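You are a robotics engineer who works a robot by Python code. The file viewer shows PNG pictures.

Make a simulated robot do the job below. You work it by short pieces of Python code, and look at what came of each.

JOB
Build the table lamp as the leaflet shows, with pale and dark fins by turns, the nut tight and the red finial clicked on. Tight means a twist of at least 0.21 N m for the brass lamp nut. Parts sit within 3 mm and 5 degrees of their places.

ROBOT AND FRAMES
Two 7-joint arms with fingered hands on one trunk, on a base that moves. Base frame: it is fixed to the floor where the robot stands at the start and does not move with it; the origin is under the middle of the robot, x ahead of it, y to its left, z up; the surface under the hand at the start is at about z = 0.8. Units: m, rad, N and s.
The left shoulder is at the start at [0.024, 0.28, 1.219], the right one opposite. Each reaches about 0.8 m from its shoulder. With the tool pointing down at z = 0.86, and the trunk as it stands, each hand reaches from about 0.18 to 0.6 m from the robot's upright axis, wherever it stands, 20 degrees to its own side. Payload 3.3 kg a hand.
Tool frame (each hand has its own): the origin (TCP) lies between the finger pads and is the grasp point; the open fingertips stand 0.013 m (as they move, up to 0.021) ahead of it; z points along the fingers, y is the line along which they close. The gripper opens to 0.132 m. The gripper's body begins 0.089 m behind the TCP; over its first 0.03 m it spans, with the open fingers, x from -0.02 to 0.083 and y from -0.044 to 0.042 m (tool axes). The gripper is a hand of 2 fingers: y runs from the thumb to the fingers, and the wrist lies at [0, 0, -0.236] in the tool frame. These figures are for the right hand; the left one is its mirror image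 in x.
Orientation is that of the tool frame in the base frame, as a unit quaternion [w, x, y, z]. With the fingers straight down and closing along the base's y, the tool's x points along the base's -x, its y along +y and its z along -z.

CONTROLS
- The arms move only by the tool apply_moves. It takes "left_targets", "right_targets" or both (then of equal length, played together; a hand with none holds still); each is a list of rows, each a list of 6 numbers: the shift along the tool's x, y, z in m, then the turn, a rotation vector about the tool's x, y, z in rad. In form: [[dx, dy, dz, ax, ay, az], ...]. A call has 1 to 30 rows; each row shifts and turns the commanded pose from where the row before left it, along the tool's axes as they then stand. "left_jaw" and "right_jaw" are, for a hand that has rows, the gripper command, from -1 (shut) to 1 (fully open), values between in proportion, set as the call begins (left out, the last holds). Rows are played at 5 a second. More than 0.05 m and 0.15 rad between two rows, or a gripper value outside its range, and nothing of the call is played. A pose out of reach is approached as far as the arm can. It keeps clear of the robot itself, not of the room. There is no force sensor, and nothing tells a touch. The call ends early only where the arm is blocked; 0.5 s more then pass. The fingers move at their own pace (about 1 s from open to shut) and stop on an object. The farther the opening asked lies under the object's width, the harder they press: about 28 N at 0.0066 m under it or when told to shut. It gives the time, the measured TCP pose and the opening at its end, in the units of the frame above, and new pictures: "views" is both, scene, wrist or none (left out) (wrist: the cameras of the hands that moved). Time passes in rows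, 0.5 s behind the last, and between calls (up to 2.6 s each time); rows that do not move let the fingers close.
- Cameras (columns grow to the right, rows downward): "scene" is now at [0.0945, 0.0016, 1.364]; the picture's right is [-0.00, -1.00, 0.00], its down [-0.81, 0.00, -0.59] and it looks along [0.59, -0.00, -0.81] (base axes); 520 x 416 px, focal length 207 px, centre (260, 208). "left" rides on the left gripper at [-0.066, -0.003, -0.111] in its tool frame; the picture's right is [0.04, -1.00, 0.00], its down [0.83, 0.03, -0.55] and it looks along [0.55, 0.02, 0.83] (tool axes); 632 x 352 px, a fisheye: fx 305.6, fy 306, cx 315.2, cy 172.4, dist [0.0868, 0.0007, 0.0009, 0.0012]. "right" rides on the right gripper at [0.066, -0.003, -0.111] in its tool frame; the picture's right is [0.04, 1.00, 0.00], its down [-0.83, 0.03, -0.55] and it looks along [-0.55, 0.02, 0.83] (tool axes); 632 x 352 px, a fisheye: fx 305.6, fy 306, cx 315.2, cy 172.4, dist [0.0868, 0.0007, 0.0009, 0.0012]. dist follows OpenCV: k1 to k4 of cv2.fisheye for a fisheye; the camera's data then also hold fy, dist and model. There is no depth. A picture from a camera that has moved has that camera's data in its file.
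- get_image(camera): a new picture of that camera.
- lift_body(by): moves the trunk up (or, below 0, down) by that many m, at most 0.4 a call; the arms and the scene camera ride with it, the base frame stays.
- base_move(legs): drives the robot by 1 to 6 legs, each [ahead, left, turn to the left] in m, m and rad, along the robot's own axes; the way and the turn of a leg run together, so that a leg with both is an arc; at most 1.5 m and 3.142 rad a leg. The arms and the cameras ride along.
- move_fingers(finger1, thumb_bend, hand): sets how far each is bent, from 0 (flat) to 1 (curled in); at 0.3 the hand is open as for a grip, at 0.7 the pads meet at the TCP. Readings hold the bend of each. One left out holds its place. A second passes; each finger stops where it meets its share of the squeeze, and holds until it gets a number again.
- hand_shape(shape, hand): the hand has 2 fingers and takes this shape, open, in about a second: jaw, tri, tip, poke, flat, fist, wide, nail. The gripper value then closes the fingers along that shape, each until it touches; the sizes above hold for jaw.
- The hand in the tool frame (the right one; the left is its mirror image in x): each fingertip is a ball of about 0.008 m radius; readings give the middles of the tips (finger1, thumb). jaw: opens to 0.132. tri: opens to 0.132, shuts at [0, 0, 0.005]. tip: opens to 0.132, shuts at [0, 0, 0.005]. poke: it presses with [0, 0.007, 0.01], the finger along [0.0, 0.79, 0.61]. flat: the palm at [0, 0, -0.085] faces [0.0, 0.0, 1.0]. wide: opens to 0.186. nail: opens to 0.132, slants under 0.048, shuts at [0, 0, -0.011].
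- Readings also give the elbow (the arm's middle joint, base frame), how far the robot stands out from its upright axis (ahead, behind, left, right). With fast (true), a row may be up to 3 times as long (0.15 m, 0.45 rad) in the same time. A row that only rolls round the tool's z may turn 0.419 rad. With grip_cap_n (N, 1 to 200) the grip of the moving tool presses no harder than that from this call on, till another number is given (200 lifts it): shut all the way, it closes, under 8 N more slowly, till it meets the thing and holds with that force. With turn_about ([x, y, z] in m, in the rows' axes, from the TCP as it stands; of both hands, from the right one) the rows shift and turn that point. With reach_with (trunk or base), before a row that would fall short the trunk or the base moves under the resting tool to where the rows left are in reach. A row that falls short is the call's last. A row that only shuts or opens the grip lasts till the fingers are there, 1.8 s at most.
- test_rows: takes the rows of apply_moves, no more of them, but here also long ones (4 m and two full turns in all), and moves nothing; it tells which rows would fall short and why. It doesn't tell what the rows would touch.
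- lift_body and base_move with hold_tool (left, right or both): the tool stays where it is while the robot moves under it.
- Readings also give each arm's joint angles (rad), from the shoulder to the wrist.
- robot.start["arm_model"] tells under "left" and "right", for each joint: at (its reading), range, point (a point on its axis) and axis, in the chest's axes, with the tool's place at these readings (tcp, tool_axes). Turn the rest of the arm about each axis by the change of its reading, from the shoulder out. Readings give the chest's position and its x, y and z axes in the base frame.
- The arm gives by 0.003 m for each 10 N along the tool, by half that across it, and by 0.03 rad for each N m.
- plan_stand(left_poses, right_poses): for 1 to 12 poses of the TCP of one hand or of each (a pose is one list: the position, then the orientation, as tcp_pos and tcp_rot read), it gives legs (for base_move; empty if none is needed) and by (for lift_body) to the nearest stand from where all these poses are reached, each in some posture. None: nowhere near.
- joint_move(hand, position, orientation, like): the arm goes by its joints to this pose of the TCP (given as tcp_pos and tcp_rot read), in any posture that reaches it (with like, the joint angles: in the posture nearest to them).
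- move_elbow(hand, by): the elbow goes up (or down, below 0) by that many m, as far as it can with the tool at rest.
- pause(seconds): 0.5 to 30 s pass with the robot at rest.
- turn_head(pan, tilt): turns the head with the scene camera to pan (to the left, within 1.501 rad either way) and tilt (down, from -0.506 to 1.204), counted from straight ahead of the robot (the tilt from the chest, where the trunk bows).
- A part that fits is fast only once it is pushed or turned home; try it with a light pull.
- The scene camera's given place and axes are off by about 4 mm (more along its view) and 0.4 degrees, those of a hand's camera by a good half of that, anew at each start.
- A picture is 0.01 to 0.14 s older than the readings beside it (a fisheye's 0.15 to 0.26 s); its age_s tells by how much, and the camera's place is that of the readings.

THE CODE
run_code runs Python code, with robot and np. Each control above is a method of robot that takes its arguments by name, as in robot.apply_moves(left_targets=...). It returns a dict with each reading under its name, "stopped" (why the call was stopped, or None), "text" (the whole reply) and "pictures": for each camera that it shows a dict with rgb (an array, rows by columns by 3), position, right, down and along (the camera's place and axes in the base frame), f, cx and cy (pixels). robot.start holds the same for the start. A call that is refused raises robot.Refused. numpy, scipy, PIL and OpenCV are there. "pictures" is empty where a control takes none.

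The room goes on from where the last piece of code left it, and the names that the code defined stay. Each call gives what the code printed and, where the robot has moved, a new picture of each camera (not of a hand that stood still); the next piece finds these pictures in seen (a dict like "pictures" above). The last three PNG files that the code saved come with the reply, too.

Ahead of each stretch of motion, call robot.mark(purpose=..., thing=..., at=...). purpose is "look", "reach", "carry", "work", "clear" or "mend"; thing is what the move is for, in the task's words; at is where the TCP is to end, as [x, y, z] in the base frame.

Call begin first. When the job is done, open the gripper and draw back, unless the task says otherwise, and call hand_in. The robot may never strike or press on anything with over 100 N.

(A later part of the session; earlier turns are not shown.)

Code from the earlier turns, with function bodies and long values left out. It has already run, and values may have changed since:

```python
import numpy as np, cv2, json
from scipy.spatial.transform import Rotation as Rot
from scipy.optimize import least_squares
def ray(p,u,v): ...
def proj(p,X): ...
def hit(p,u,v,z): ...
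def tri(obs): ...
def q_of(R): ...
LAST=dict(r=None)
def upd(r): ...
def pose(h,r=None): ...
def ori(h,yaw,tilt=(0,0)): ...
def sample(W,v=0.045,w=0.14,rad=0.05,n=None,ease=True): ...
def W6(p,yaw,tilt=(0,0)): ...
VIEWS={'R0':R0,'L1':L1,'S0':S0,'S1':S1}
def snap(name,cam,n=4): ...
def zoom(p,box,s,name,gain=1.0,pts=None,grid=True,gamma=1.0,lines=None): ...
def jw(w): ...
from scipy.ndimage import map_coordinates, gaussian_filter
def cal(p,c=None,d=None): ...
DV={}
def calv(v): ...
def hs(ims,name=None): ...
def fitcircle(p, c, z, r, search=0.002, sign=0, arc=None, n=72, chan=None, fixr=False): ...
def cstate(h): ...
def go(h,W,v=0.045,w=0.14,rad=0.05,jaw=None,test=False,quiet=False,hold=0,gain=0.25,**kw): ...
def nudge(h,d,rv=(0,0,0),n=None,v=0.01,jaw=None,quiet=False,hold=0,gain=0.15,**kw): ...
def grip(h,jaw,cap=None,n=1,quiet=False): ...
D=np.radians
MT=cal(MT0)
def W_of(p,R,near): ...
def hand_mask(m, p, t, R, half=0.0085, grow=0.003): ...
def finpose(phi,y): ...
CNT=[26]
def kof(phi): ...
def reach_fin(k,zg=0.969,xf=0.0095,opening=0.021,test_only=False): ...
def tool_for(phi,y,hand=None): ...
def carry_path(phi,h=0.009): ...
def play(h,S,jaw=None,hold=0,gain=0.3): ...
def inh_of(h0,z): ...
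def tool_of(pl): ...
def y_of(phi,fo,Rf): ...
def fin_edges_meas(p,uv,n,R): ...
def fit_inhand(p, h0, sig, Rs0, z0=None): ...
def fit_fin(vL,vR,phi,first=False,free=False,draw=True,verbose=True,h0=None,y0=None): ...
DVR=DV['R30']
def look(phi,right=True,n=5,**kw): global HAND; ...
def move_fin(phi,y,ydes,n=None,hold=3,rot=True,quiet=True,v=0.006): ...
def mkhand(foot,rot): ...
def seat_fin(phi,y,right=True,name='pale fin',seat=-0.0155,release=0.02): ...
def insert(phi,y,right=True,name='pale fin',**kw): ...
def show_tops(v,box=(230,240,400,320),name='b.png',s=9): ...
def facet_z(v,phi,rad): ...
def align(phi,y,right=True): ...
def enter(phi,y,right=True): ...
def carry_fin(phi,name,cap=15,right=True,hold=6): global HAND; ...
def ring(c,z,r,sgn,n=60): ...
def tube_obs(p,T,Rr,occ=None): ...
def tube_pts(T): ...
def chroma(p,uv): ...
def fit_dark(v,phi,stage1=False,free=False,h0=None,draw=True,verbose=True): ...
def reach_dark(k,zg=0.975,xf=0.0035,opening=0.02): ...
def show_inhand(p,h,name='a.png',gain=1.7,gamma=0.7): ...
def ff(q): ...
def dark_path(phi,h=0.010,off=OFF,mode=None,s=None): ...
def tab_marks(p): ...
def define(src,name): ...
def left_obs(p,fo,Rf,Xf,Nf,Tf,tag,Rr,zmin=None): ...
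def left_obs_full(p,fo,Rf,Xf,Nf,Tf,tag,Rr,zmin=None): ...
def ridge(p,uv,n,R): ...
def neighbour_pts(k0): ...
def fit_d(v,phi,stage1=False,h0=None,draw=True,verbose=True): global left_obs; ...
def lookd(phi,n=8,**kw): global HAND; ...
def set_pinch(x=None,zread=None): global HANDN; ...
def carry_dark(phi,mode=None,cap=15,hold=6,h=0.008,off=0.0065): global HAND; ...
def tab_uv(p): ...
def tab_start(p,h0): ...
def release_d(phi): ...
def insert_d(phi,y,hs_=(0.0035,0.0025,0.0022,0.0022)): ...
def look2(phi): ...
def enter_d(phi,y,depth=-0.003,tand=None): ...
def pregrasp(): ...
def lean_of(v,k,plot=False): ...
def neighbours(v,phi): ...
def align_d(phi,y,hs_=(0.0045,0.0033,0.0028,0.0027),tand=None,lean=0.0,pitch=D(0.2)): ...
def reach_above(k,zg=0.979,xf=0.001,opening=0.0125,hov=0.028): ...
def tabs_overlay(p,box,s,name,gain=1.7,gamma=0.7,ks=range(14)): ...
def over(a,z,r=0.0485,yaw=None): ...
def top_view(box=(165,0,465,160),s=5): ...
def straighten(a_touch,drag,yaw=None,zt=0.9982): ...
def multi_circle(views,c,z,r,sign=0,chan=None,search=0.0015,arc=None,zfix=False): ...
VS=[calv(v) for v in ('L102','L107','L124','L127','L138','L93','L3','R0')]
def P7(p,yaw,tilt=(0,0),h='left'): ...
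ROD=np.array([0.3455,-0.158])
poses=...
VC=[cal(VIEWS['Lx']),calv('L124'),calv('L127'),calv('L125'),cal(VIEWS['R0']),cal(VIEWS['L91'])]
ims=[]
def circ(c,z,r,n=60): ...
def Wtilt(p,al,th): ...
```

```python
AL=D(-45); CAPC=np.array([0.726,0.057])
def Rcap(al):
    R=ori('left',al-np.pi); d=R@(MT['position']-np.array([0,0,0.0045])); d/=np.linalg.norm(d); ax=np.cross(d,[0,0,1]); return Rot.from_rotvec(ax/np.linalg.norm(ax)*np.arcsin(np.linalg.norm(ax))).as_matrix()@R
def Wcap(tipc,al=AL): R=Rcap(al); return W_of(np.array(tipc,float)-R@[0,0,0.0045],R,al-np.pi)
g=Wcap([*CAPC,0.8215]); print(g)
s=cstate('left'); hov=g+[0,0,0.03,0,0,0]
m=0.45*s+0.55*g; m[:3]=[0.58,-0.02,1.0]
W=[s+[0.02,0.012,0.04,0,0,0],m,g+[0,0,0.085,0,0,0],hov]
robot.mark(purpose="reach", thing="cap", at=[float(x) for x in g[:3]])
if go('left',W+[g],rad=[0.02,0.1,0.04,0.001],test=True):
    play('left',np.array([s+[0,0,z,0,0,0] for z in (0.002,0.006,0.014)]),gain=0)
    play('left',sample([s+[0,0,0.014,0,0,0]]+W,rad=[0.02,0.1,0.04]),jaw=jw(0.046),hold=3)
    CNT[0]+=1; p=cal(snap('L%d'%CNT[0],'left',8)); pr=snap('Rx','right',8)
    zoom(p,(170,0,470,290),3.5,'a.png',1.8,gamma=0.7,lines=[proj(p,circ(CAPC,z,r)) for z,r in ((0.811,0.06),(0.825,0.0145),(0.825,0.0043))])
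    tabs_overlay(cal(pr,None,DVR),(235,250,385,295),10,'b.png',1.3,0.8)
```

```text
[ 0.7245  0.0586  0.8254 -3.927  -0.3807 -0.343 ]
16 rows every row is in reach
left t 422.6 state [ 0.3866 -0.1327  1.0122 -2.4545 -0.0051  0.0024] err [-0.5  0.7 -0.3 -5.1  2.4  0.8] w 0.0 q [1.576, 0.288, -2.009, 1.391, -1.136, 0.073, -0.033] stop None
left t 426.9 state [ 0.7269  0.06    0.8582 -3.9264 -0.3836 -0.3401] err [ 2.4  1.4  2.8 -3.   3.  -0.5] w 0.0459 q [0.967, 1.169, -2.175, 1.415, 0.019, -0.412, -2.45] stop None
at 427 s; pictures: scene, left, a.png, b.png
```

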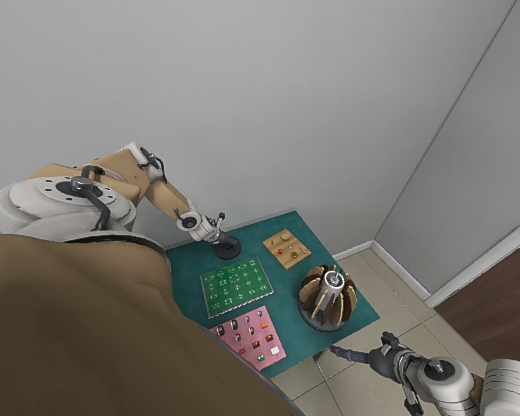

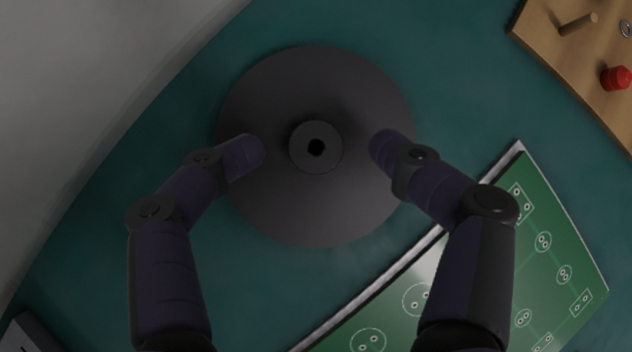

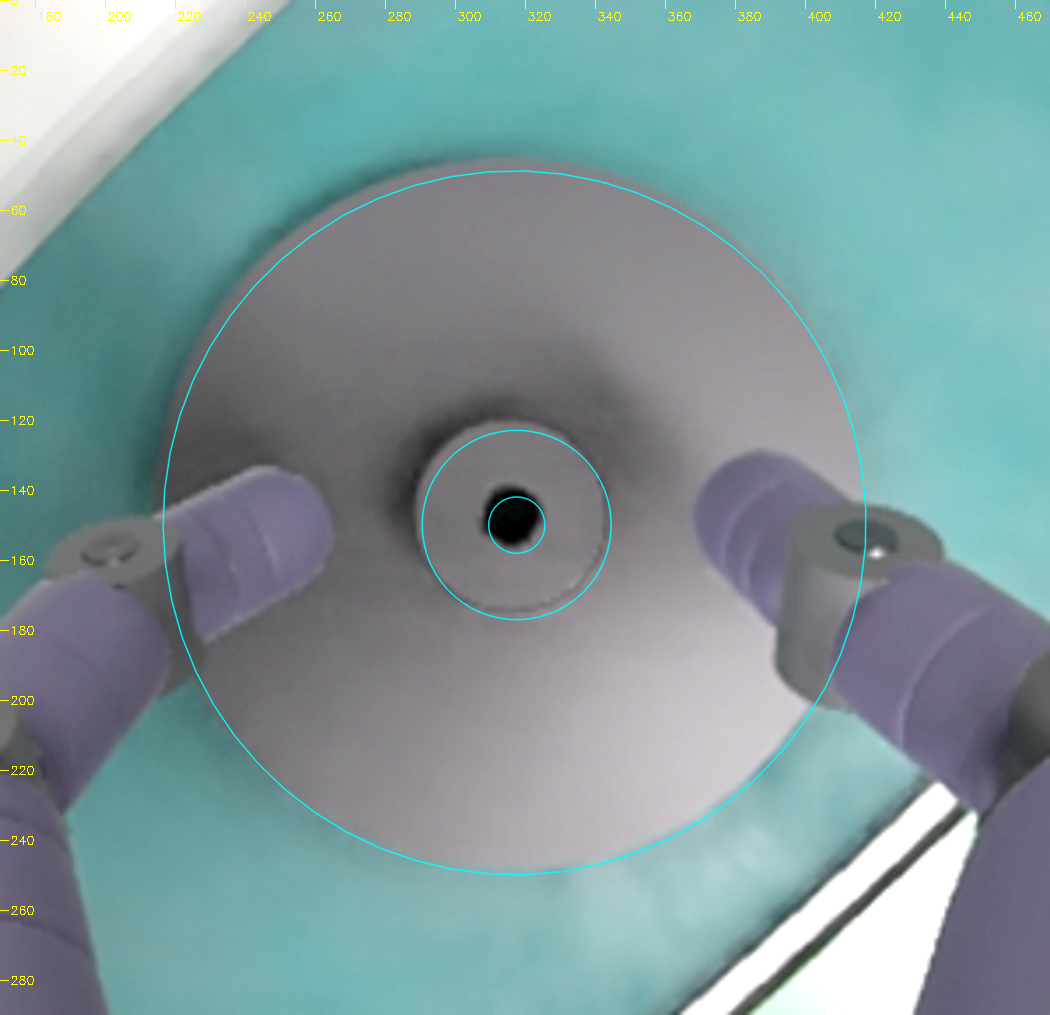

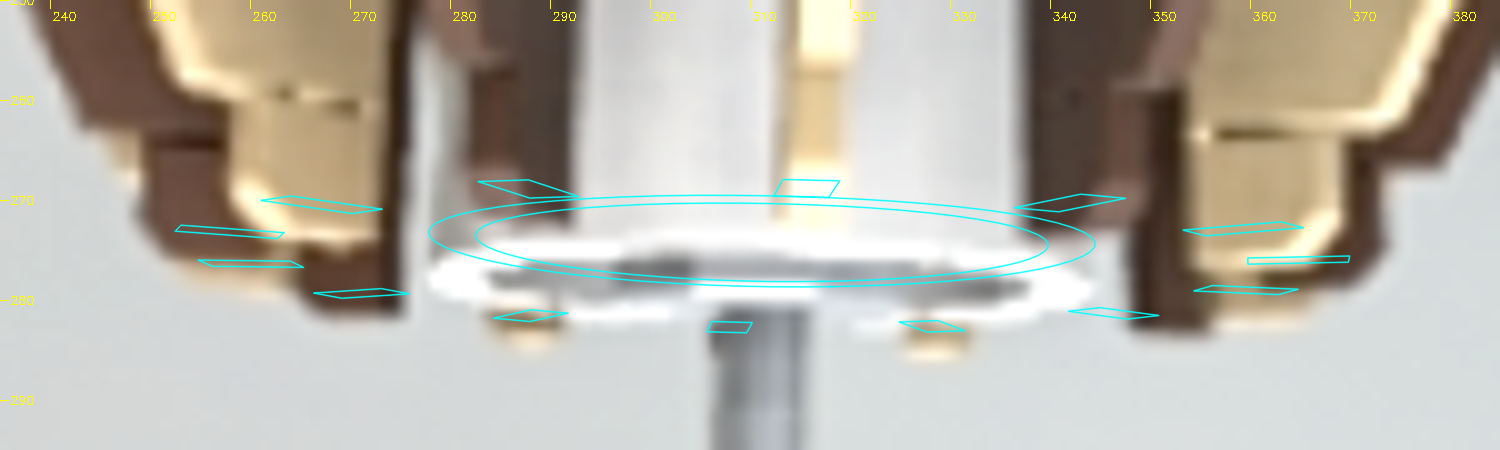

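```python
vC='L%d'%CNT[0]; pC=cal(VIEWS[vC])
c,r,e=fitcircle(pC,(0.727,0.057),0.825,0.0043,0.002,sign=1); print('bore',c,r,e); uvb=proj(pC,np.r_[c,0.825])[0]
print('hub',fitcircle(pC,c,0.825,0.0145,0.002)); print('disc',fitcircle(pC,c,0.811,0.0605,0.003,sign=1,chan=[-2,1,1]))
for v in ('Lx','L91','L101','L124','L127','L125','L117','R0'):
    p=calv(v) if v in DV else cal(VIEWS[v]); uv=proj(p,np.r_[c,0.825])[0]
    if not(5<uv[0]<627 and 5<uv[1]<347): continue
    g_=gaussian_filter(p['rgb'].astype(float).mean(2),0.7); u0,v0=int(uv[0]),int(uv[1]); w=g_[v0-5:v0+6,u0-5:u0+6]; j=np.unravel_index(np.argmin(w+1000*(np.hypot(*np.mgrid[-5:6,-5:6])>3.5)),w.shape)
    w=g_[v0-5+j[0]-2:v0-5+j[0]+3,u0-5+j[1]-2:u0-5+j[1]+3]; w=np.clip(np.percentile(w,75)-w,0,None); vv,uu=np.mgrid[-2:3,-2:3]; q=(u0-5+j[1]+0.5+(w*uu).sum()/w.sum(),v0-5+j[0]+0.5+(w*vv).sum()/w.sum())
    print(v,np.round(q,1),tri([(pC,*uvb),(p,*q)]))
```

```text
bore [0.7274 0.0565] 0.0045011896649940816 0.09280289289952565
hub (array([0.7277, 0.0566]), np.float64(0.014470295352029264), 0.15747290606866254)
disc (array([0.7279, 0.0566]), np.float64(0.06062742995796595), 0.13981960260846688)
Lx [584.9 148.2] (array([0.727 , 0.0566, 0.8261]), [array([0.4, 0.6]), array([ 0.1, -0.3])])
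L91 [621.  269.6] (array([0.7272, 0.0571, 0.8252]), [array([-0.4,  1.1]), array([-0.2,  0.4])])
L124 [ 36.8 203.5] (array([0.7264, 0.0578, 0.8245]), [array([-0.2,  3. ]), array([-0.5, -1. ])])
L127 [ 28.1 211. ] (array([0.7261, 0.058 , 0.8241]), [array([-0.2,  3.6]), array([-0.6, -1.2])])
L125 [ 32.  208.6] (array([0.7261, 0.0581, 0.8247]), [array([-0.2,  3.7]), array([-0.6, -1.2])])
R0 [358.3 243.2] (array([0.7272, 0.0573, 0.8262]), [array([-0.8,  1.3]), array([-0.4,  0.1])])
at 427 s; pictures: none, as the robot has not moved
```

```python
g=Wcap([0.7276,0.0566,0.8212]); d=g[:3]-pose('left')[0]; print(d); d[2]=0.5*(d[2]+g[2]-cstate('left')[2]); s=cstate('left')
play('left',np.array([s+np.r_[d[:2]*min(1,f*1.5),d[2]*f,0,0,0] for f in (0.3,0.6,0.83,0.95,1.0)]),hold=2,gain=0.1)
CNT[0]+=1; p=cal(snap('L%d'%CNT[0],'left',8)); c,r,e=fitcircle(p,(0.7275,0.0566),0.825,0.0045,0.002,sign=1); t,Rt=tool_of(p); print('bore',c,r,'tip centre',t+Rt@[0,0,0.0045]); print('disc',fitcircle(p,c,0.811,0.0605,0.003,sign=1,chan=[-2,1,1]))
zoom(p,(170,0,470,290),3.5,'a.png',1.8,gamma=0.7);
```

```text
[-0.0008 -0.0018 -0.0331]
left t 428.6 state [ 0.7237  0.0586  0.8269 -3.9245 -0.38   -0.3484] err [-0.8  1.3  2.8  0.6 -5.2  3.4] w 0.0459 q [0.873, 1.056, -2.168, 1.26, 0.066, -0.38, -2.4] stop None
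bore [0.7286 0.0574] 0.004646218038030128 tip centre [0.726  0.0555 0.8235]
disc (array([0.7285, 0.0572]), np.float64(0.06066618364053573), 0.1079650715756265)
at 429 s; pictures: scene, left, a.png
```

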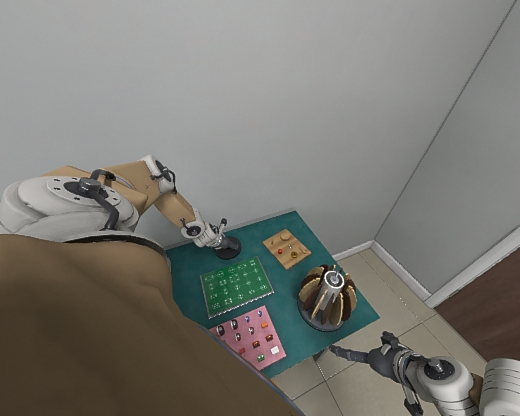

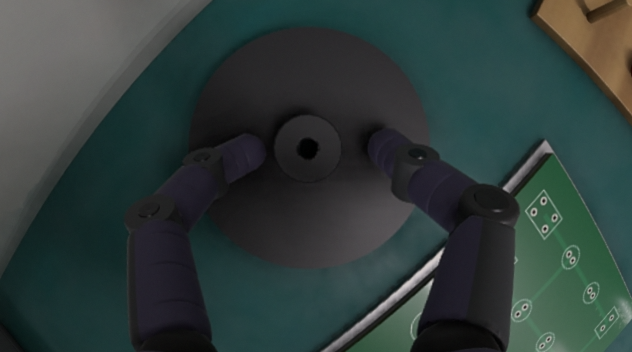

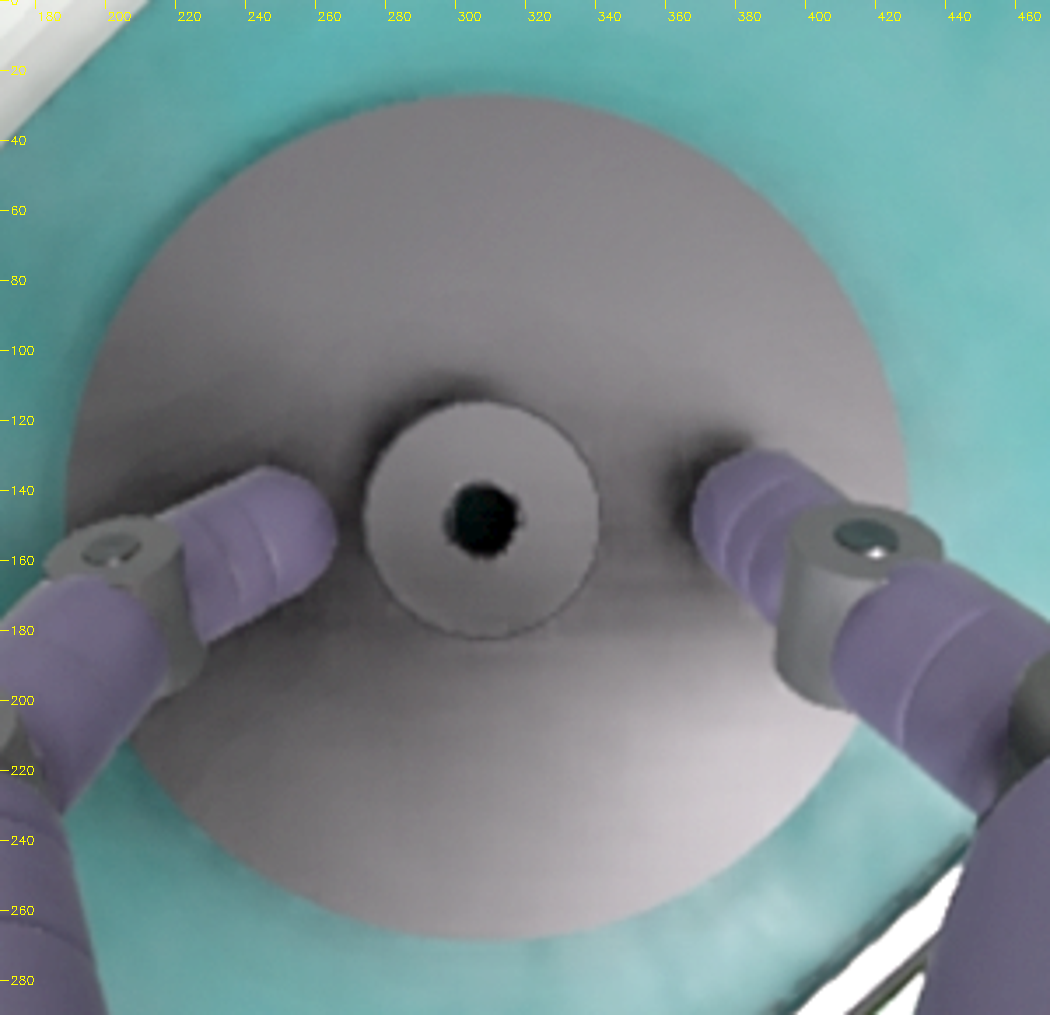

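```python
nudge('left',[0.0022,0.0016,-0.0026],n=2,hold=1,gain=0)
grip('left',-1,20)
CNT[0]+=1; p=cal(snap('L%d'%CNT[0],'left',8)); c,r,e=fitcircle(p,(0.728,0.057),0.825,0.0045,0.002,sign=1); t,Rt=tool_of(p); print('bore',c,r,'tip centre',t+Rt@[0,0,0.0045]); print('disc',fitcircle(p,c,0.811,0.0605,0.003,sign=1,chan=[-2,1,1]))
zoom(p,(170,0,470,290),3.5,'a.png',1.8,gamma=0.7); print(LAST['r']['left_fingertips'])
```

```text
left t 429.3 state [ 0.725   0.059   0.8258 -3.9245 -0.3793 -0.3466] err [-1.6 -0.   4.   1.3 -2.9  2.9] w 0.0448 q [0.867, 1.056, -2.168, 1.251, 0.072, -0.375, -2.4] stop None
left t 430.6 state [ 0.7264  0.0585  0.825  -3.9272 -0.3807 -0.3481] err [-0.2 -0.5  3.2  0.8 -5.4  0.6] w 0.0294 q [0.867, 1.054, -2.168, 1.25, 0.072, -0.374, -2.398] stop None
bore [0.7257 0.0552] 0.004338528108811255 tip centre [0.7266 0.0566 0.8212]
disc (array([0.7256, 0.0552]), np.float64(0.05979801608315089), 0.1307847592561)
[[0.0, 0.0221, 0.0044], [-0.0003, -0.021, 0.0032]]
at 431 s; pictures: scene, left, a.png
```

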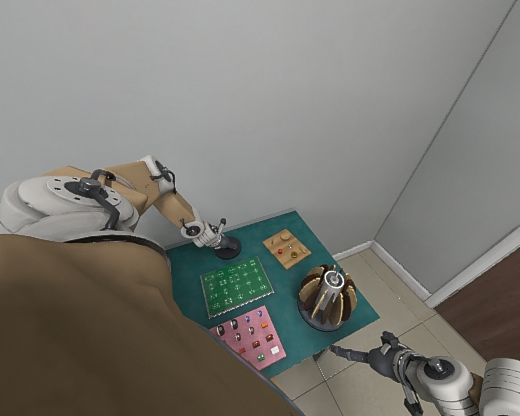

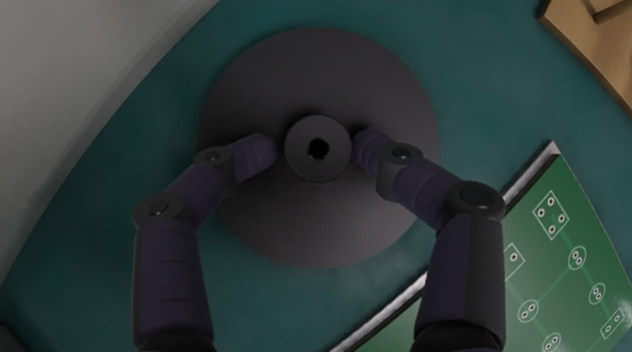

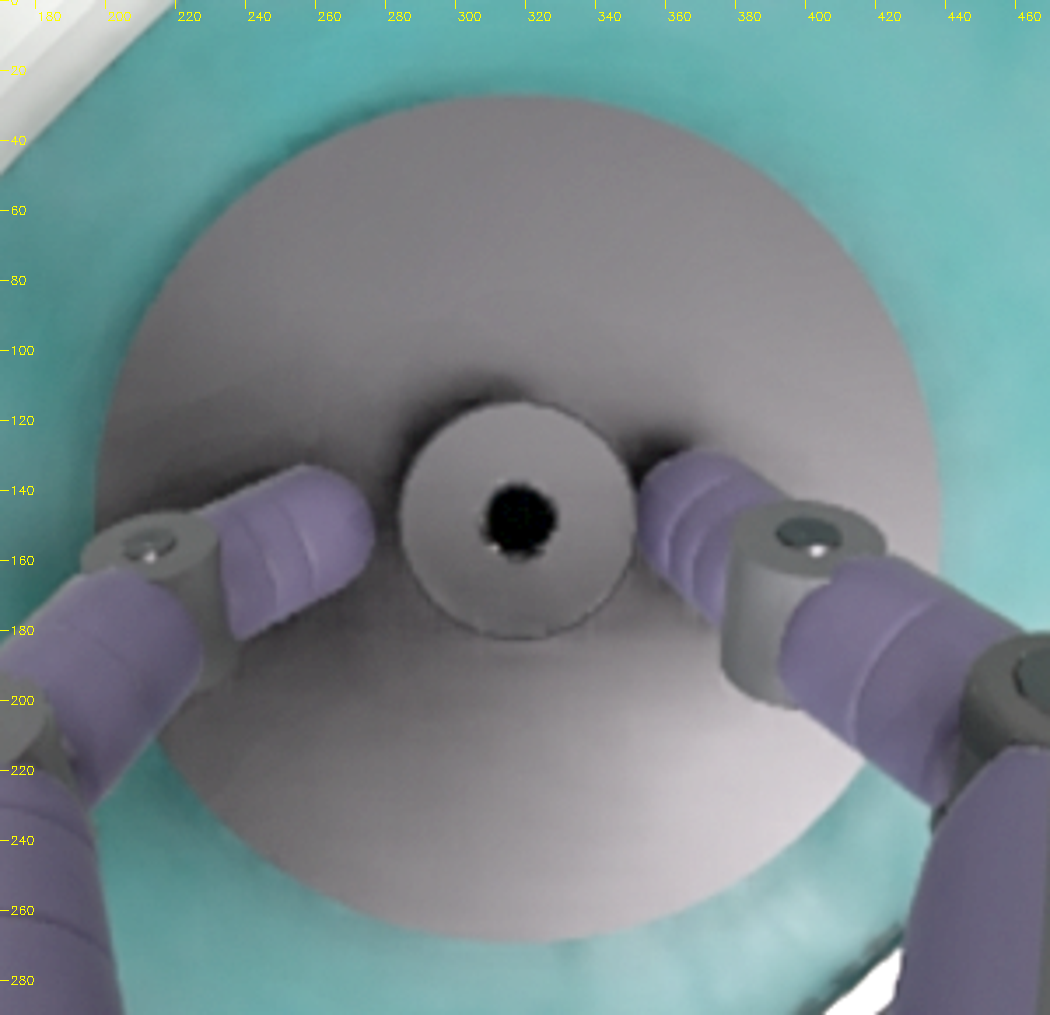

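```python
ROD=np.array([0.3455,-0.158])
e=Wcap([*ROD,1.061]); robot.mark(purpose="carry", thing="cap", at=[float(x) for x in Wcap([*ROD,0.999])[:3]])
p0=cal(snap('Lc0','left',8)); s=cstate('left')
play('left',np.array([s+[0,0,z,0,0,0] for z in (0.006,0.016,0.032,0.05)]),hold=1,gain=0.3)
p=cal(snap('Lc1','left',8)); hs([zoom(q,(170,0,470,290),2.5,None,1.8,gamma=0.7) for q in (p0,p)],'a.png')
```

```text
left t 432.1 state [ 0.7262  0.0583  0.8707 -3.9245 -0.3816 -0.3414] err [-0.4 -0.7 -1.1 -0.8  2.1  1.5] w 0.0258 q [1.004, 1.216, -2.152, 1.484, -0.024, -0.433, -2.475] stop None
at 432 s; pictures: scene, left, a.png
```

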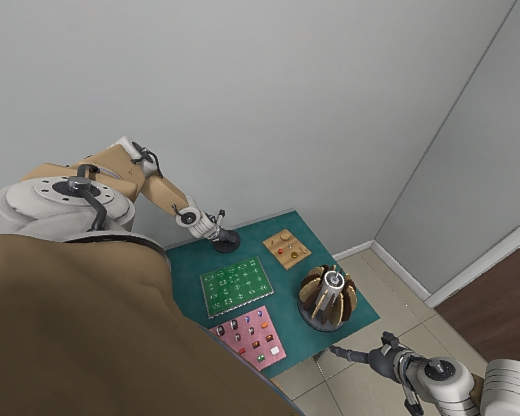

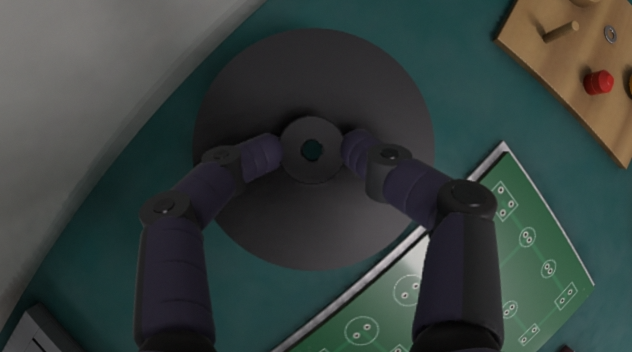

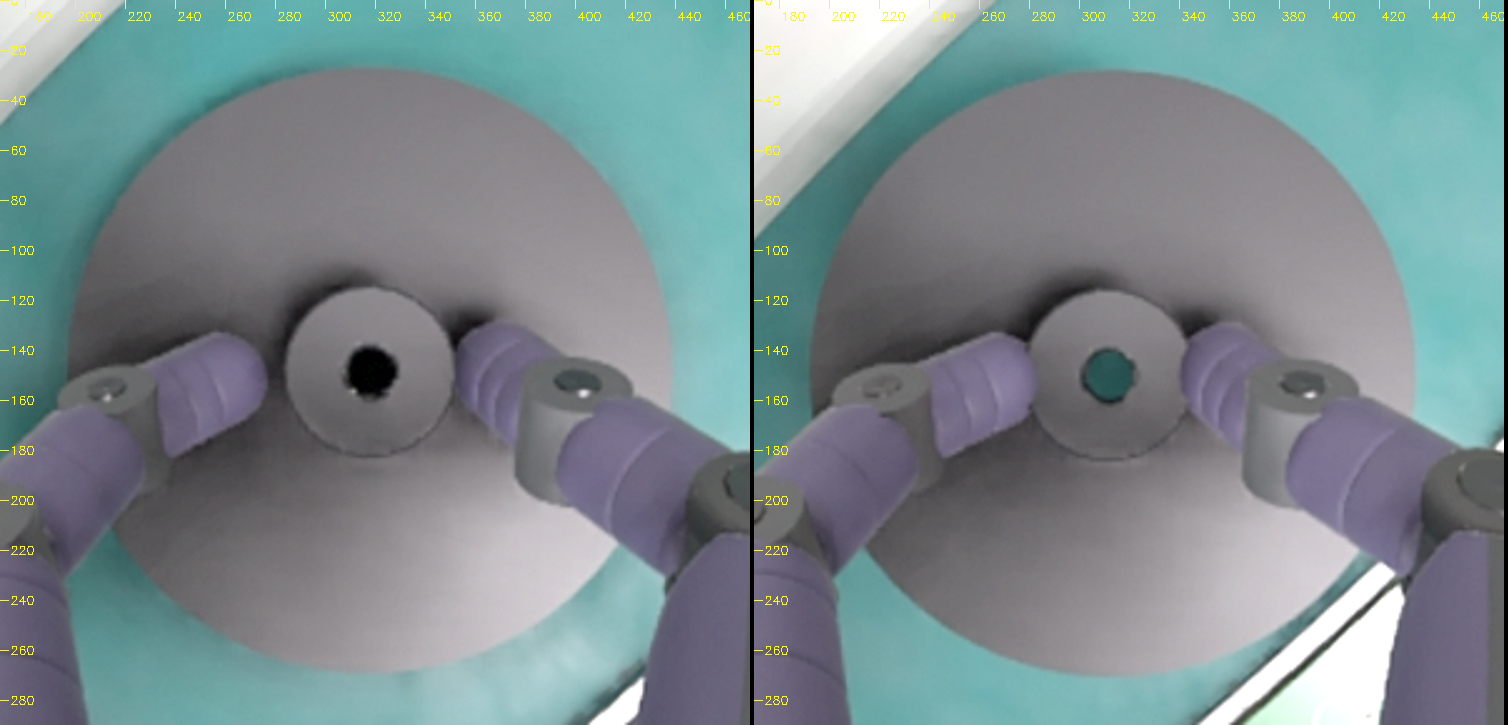

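```python
s=cstate('left'); e=Wcap([*ROD,1.0625]); a=e.copy(); a[:3]=[0.66,0.015,1.0]; b=e+[0.10,0.06,0.025,0,0,0]; c_=e+[0,0,0.02,0,0,0]
W=[a,b,c_,e]; rad=[0.08,0.06,0.015]
if go('left',W,rad=rad,test=True):
    play('left',sample([s]+W,rad=rad),hold=4)
    CNT[0]+=1; p=cal(snap('L%d'%CNT[0],'left',8)); pr=snap('R%d'%CNT[0],'right',8)
    zoom(p,(270,105,360,195),9,'a.png',1.8,gamma=0.7); zoom(pr,(220,250,400,352),7,'b.png',1.3,gamma=0.8)
```

```text
14 rows every row is in reach
left t 436.4 state [ 0.3424 -0.1556  1.0682 -3.9291 -0.3813 -0.3432] err [-1.6  0.8  1.8  0.1 -0.9 -1.9] w 0.0254 q [1.794, -0.065, -2.166, 1.728, -1.258, -0.278, -0.836] stop None
at 436 s; pictures: scene, left, a.png, b.png
```

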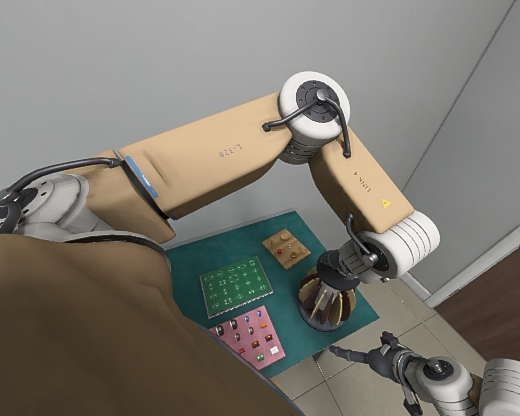

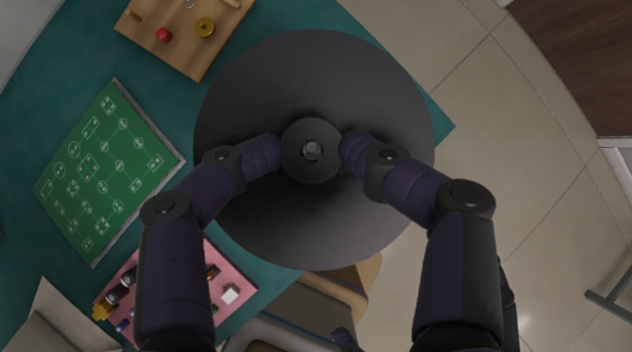

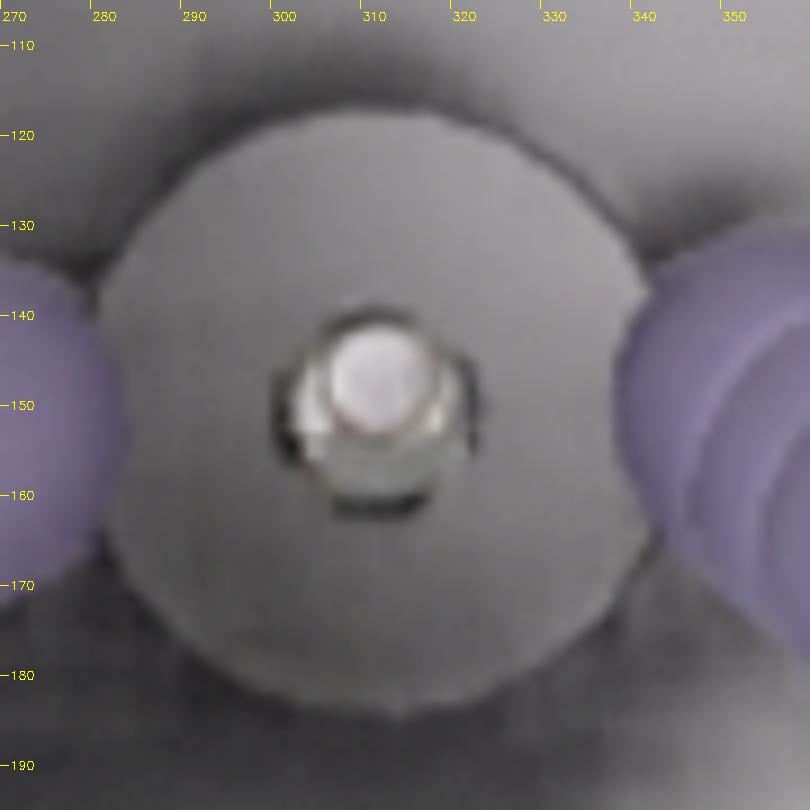

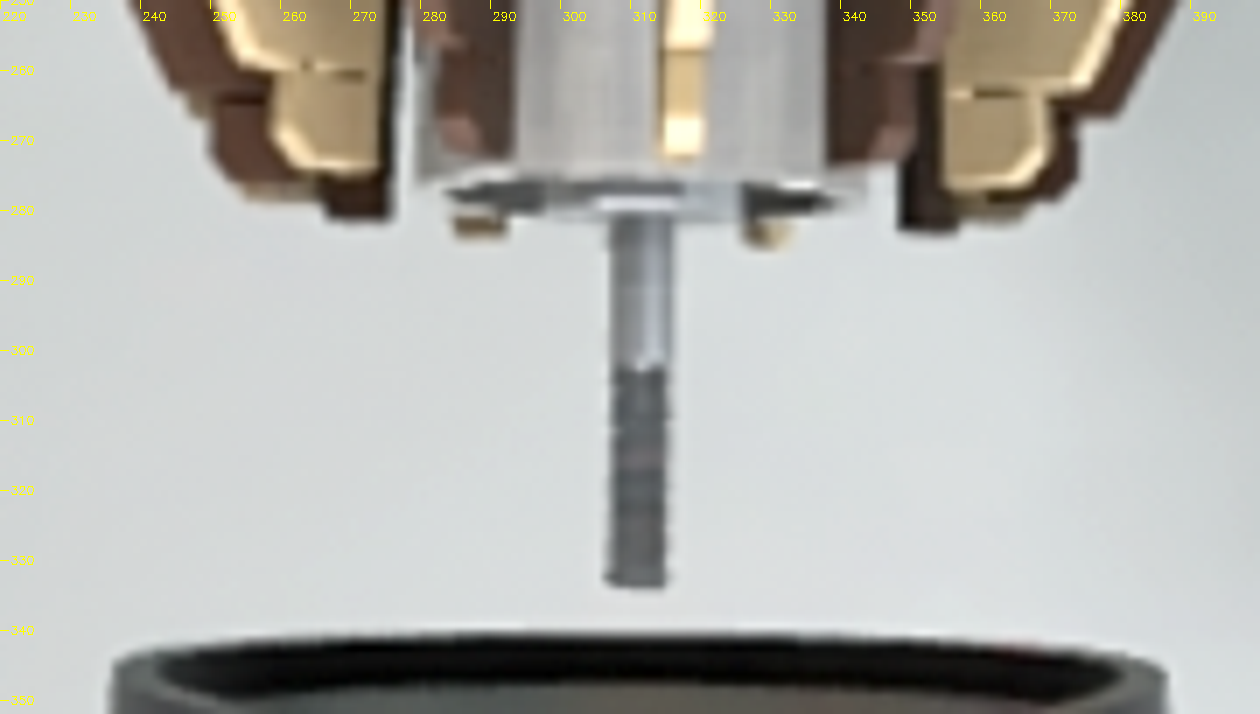

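```python
def cap_fit(vL,z0=None,draw=True,rod=True):
    p=cal(VIEWS[vL]); t,Rt=tool_of(p); tipc=t+Rt@[0,0,0.0045]; zt=tipc[2]+0.0018 if z0 is None else z0
    c0=hit(p,312,150.5,zt)[:2]
    ch,rh,e1=fitcircle(p,c0,zt,0.0145,0.0012,arc=(AL-0.9,AL+0.9)); cb,rb,e2=fitcircle(p,c0,zt,0.0046,0.0008,sign=0)
    an=np.r_[np.linspace(AL-1.45,AL+1.45,50),np.linspace(AL+np.pi-0.9,AL+np.pi+0.9,30)]
    xd,e3=multi_circle([p],c0,zt-0.014,0.0603,search=0.002,arc=an,zfix=True)
    an=np.r_[np.linspace(AL-1.0,AL+1.0,30),np.linspace(AL+np.pi-1.0,AL+np.pi+1.0,30)]; xh,e1=multi_circle([p],c0,zt,0.0145,search=0.0012,arc=an,zfix=True)
    print('tip centre',np.round(tipc,4),'hub',np.round(xh,4),'bore',np.round(cb,4),round(rb,4),'disc',np.round(xd,4),'tilt (deg)',np.round(np.degrees((xh[:2]-xd[:2])/0.014),1))
    return p,xh[:2],xd[:2],zt
p,ch,cd,zt=cap_fit('L%d'%CNT[0])
cr,rr,e=fitcircle(p,hit(p,312.2,147.3,1.034)[:2],1.034,0.0032,0.001,sign=-1); print('rod tip',cr,rr,'rod - hub',np.round((cr-ch)*1e3,2),'rod - disc',np.round((cr-cd)*1e3,2))
q=cal(VIEWS['R%d'%CNT[0]],None,DVR)
zoom(q,(220,300,400,352),8,'b.png',1.5,gamma=0.7,lines=[proj(q,circ(ROD+cd-cr,zt-0.025,r,120)) for r in (0.0603,0.056)]+[proj(q,circ(ROD,1.034,0.0035))]);
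```

```text
tip centre [ 0.3452 -0.1579  1.0628] hub [ 0.3458 -0.1565  1.0646  0.0145] bore [ 0.3455 -0.1567] 0.0041 disc [ 0.3452 -0.157   1.0506  0.0606] tilt (deg) [2.4 2. ]
rod tip [ 0.3472 -0.1578] 0.002963434140042563 rod - hub [ 1.43 -1.31] rod - disc [ 2.03 -0.82]
at 436 s; pictures: b.png
```

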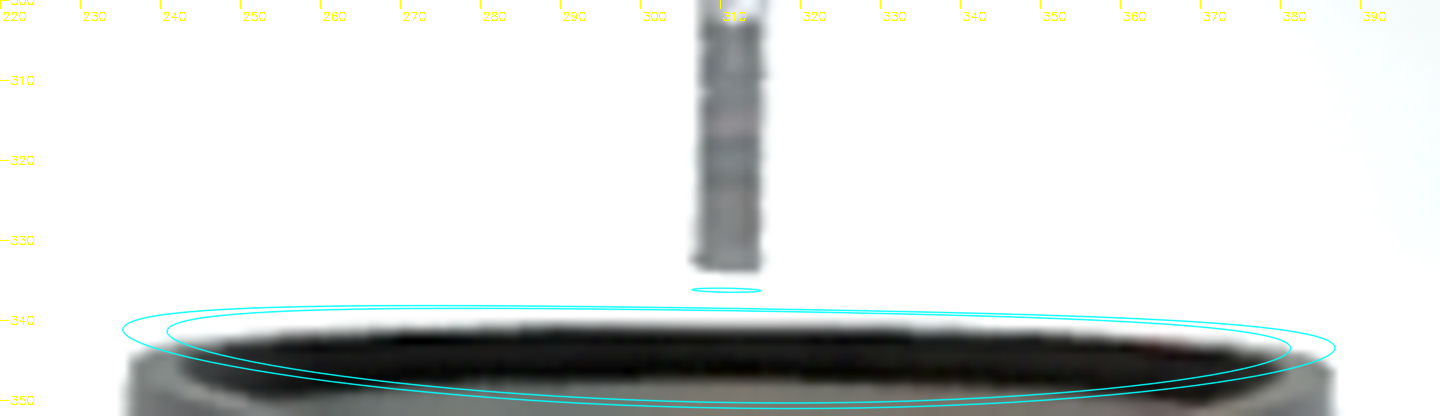

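```python
nudge('left',[0.00145,-0.00095,-0.008],rv=(0,D(-1.2),0),n=4,hold=3,gain=0.1)
def look_cap():
    CNT[0]+=1; snap('L%d'%CNT[0],'left',8); pr=snap('R%d'%CNT[0],'right',8); p,ch,cd,zt=cap_fit('L%d'%CNT[0])
    zoom(p,(280,115,350,185),11,'a.png',1.8,gamma=0.7); zoom(pr,(220,250,400,352),7,'b.png',1.5,gamma=0.7); return p,ch,cd,zt
p,ch,cd,zt=look_cap()
cr,rr,e=fitcircle(p,ch,1.032,0.003,0.0015,sign=-1); print('rod tip',cr,rr,e,'rod - hub',np.round((cr-ch)*1e3,2),'rod - disc',np.round((cr-cd)*1e3,2))
```

```text
left t 437.9 state [ 0.3442 -0.156   1.0583 -3.9326 -0.3779 -0.3641] err [-0.8  1.1 -0.7  4.1 -1.4  0.1] w 0.0253 q [1.77, -0.089, -2.185, 1.698, -1.264, -0.286, -0.838] stop None
tip centre [ 0.3457 -0.1583  1.056 ] hub [ 0.3462 -0.1569  1.0578  0.0145] bore [ 0.3462 -0.1577] 0.0045 disc [ 0.3464 -0.1572  1.0438  0.0606] tilt (deg) [-0.8  1.4]
rod tip [ 0.346  -0.1585] 0.002968486624376555 0.0900174854956253 rod - hub [-0.28 -1.64] rod - disc [-0.47 -1.3 ]
at 438 s; pictures: scene, left, a.png, b.png
```

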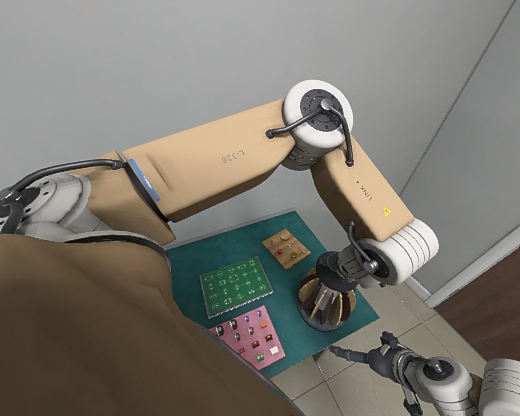

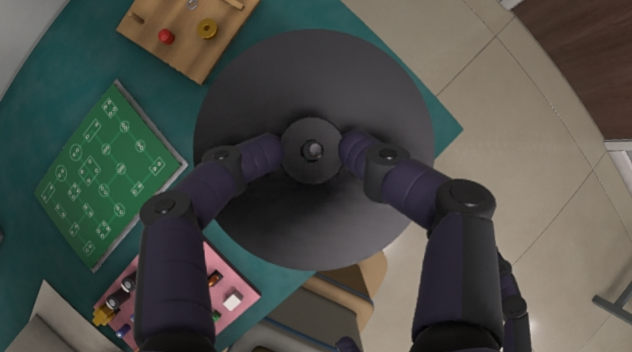

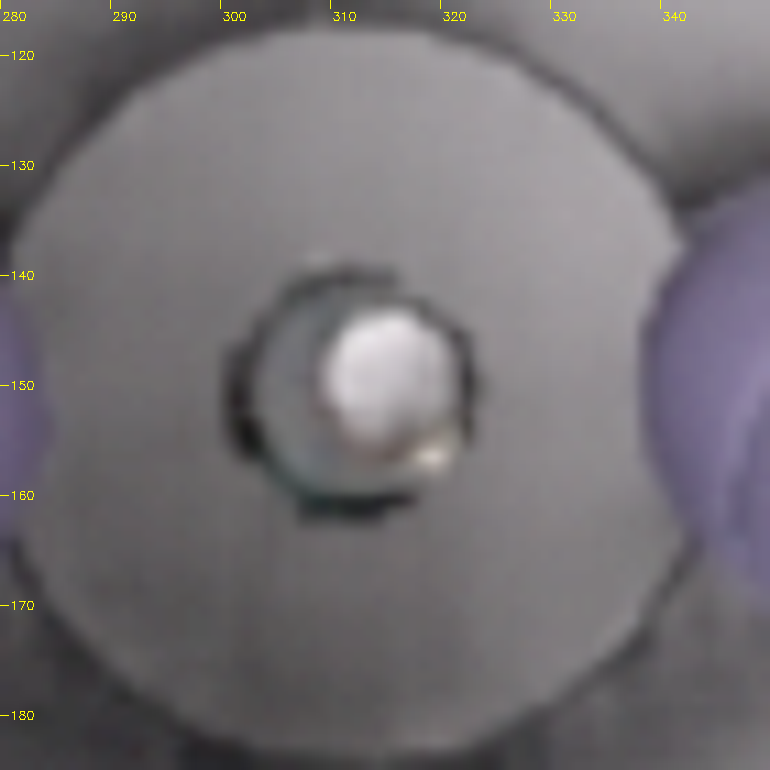

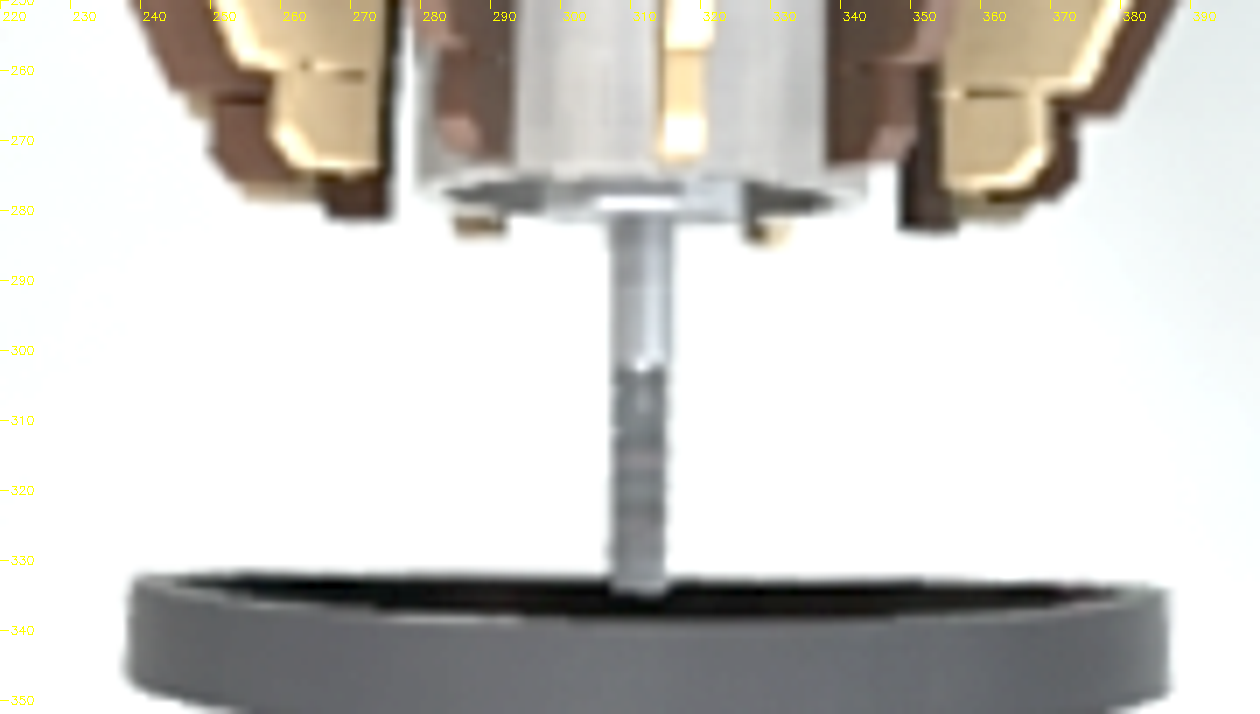

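```python
nudge('left',[-0.00035,-0.001,-0.0045],n=4,hold=3,gain=0.0)
p,ch,cd,zt=look_cap()
cr,rr,e=fitcircle(p,ch,1.032,0.003,0.0015,sign=-1); print('rod tip',cr,rr,e,'rod - hub',np.round((cr-ch)*1e3,2),'rod - disc',np.round((cr-cd)*1e3,2))
```

```text
left t 439.4 state [ 0.344  -0.1573  1.0535 -3.9326 -0.3779 -0.3641] err [-0.6  0.7 -0.9  3.7 -1.2  0.1] w 0.0253 q [1.759, -0.091, -2.192, 1.686, -1.257, -0.293, -0.845] stop None
tip centre [ 0.3461 -0.159   1.0495] hub [ 0.3466 -0.1577  1.0513  0.0145] bore [ 0.3472 -0.1577] 0.0044 disc [ 0.3468 -0.158   1.0373  0.0606] tilt (deg) [-0.5  1.2]
rod tip [ 0.3458 -0.1586] 0.0030388554815488278 0.04425864389937311 rod - hub [-0.78 -0.92] rod - disc [-0.92 -0.63]
at 439 s; pictures: scene, left, a.png, b.png
```

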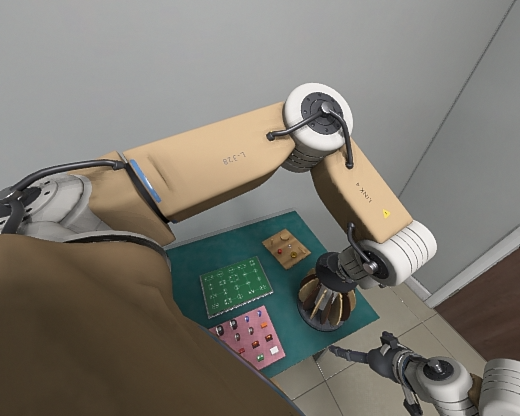

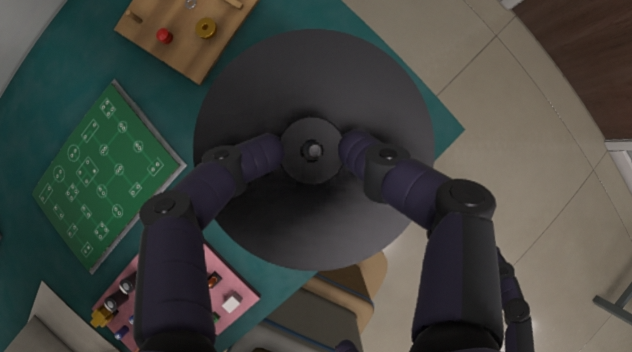

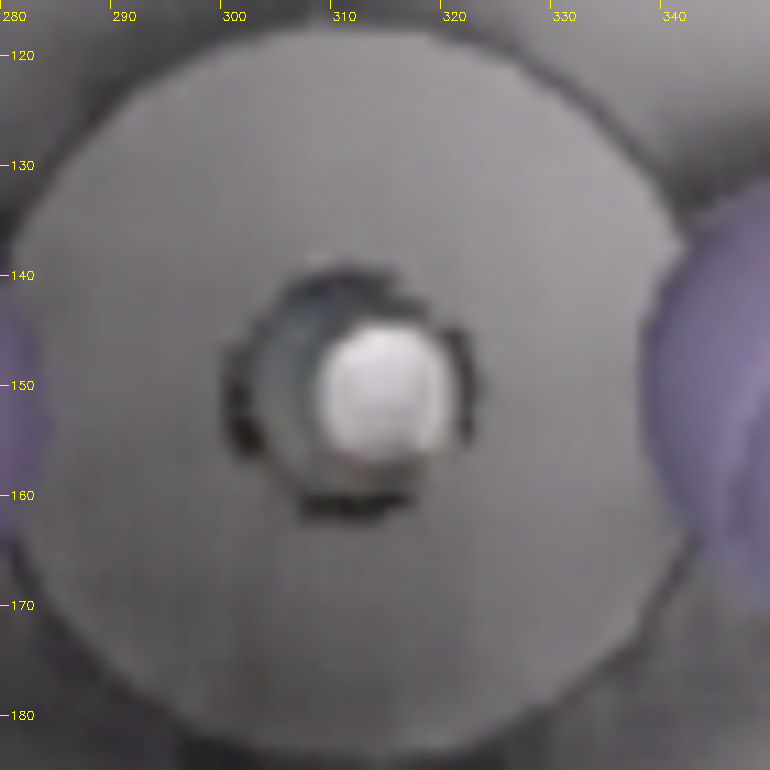

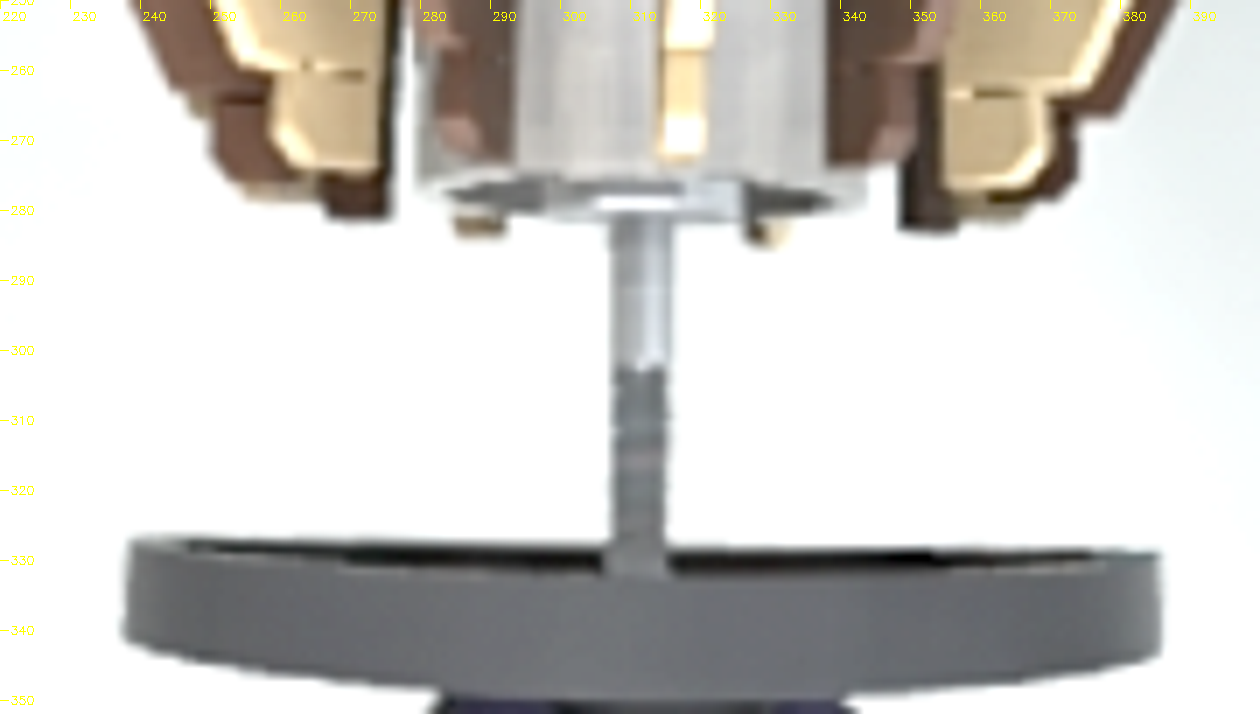

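```python
s=cstate('left'); d=np.array([-0.00085,-0.0006,0,0,0,0])
S=[s+d*f-[0,0,z,0,0,0] for f,z in ((0.6,0.0003),(1,0.0008),(1,0.0018),(1,0.003),(1,0.005),(1,0.008),(1,0.012),(1,0.017),(1,0.022),(1,0.026))]
play('left',np.array(S),hold=3,gain=0.0); p,ch,cd,zt=look_cap()
cr,rr,e=fitcircle(p,ch,1.032,0.003,0.0015,sign=-1); print('rod tip',cr,rr,e,'rod - hub',np.round((cr-ch)*1e3,2),'rod - disc',np.round((cr-cd)*1e3,2))
```

```text
left t 442.1 state [ 0.3436 -0.1574  1.0275 -3.9326 -0.3779 -0.3641] err [-0.1  1.2 -0.9  3.7 -1.2  0.1] w 0.0241 q [1.689, -0.11, -2.232, 1.623, -1.22, -0.335, -0.866] stop None
tip centre [ 0.3453 -0.1597  1.0231] hub [ 0.3453 -0.159   1.0249  0.0145] bore [ 0.3459 -0.1588] 0.0033 disc [ 0.3462 -0.159   1.0109  0.0605] tilt (deg) [-4.   0.2]
rod tip [ 0.3457 -0.1586] 0.0030291900067829646 0.06433565879635966 rod - hub [0.39 0.39] rod - disc [-0.59  0.43]
at 442 s; pictures: scene, left, a.png, b.png
```

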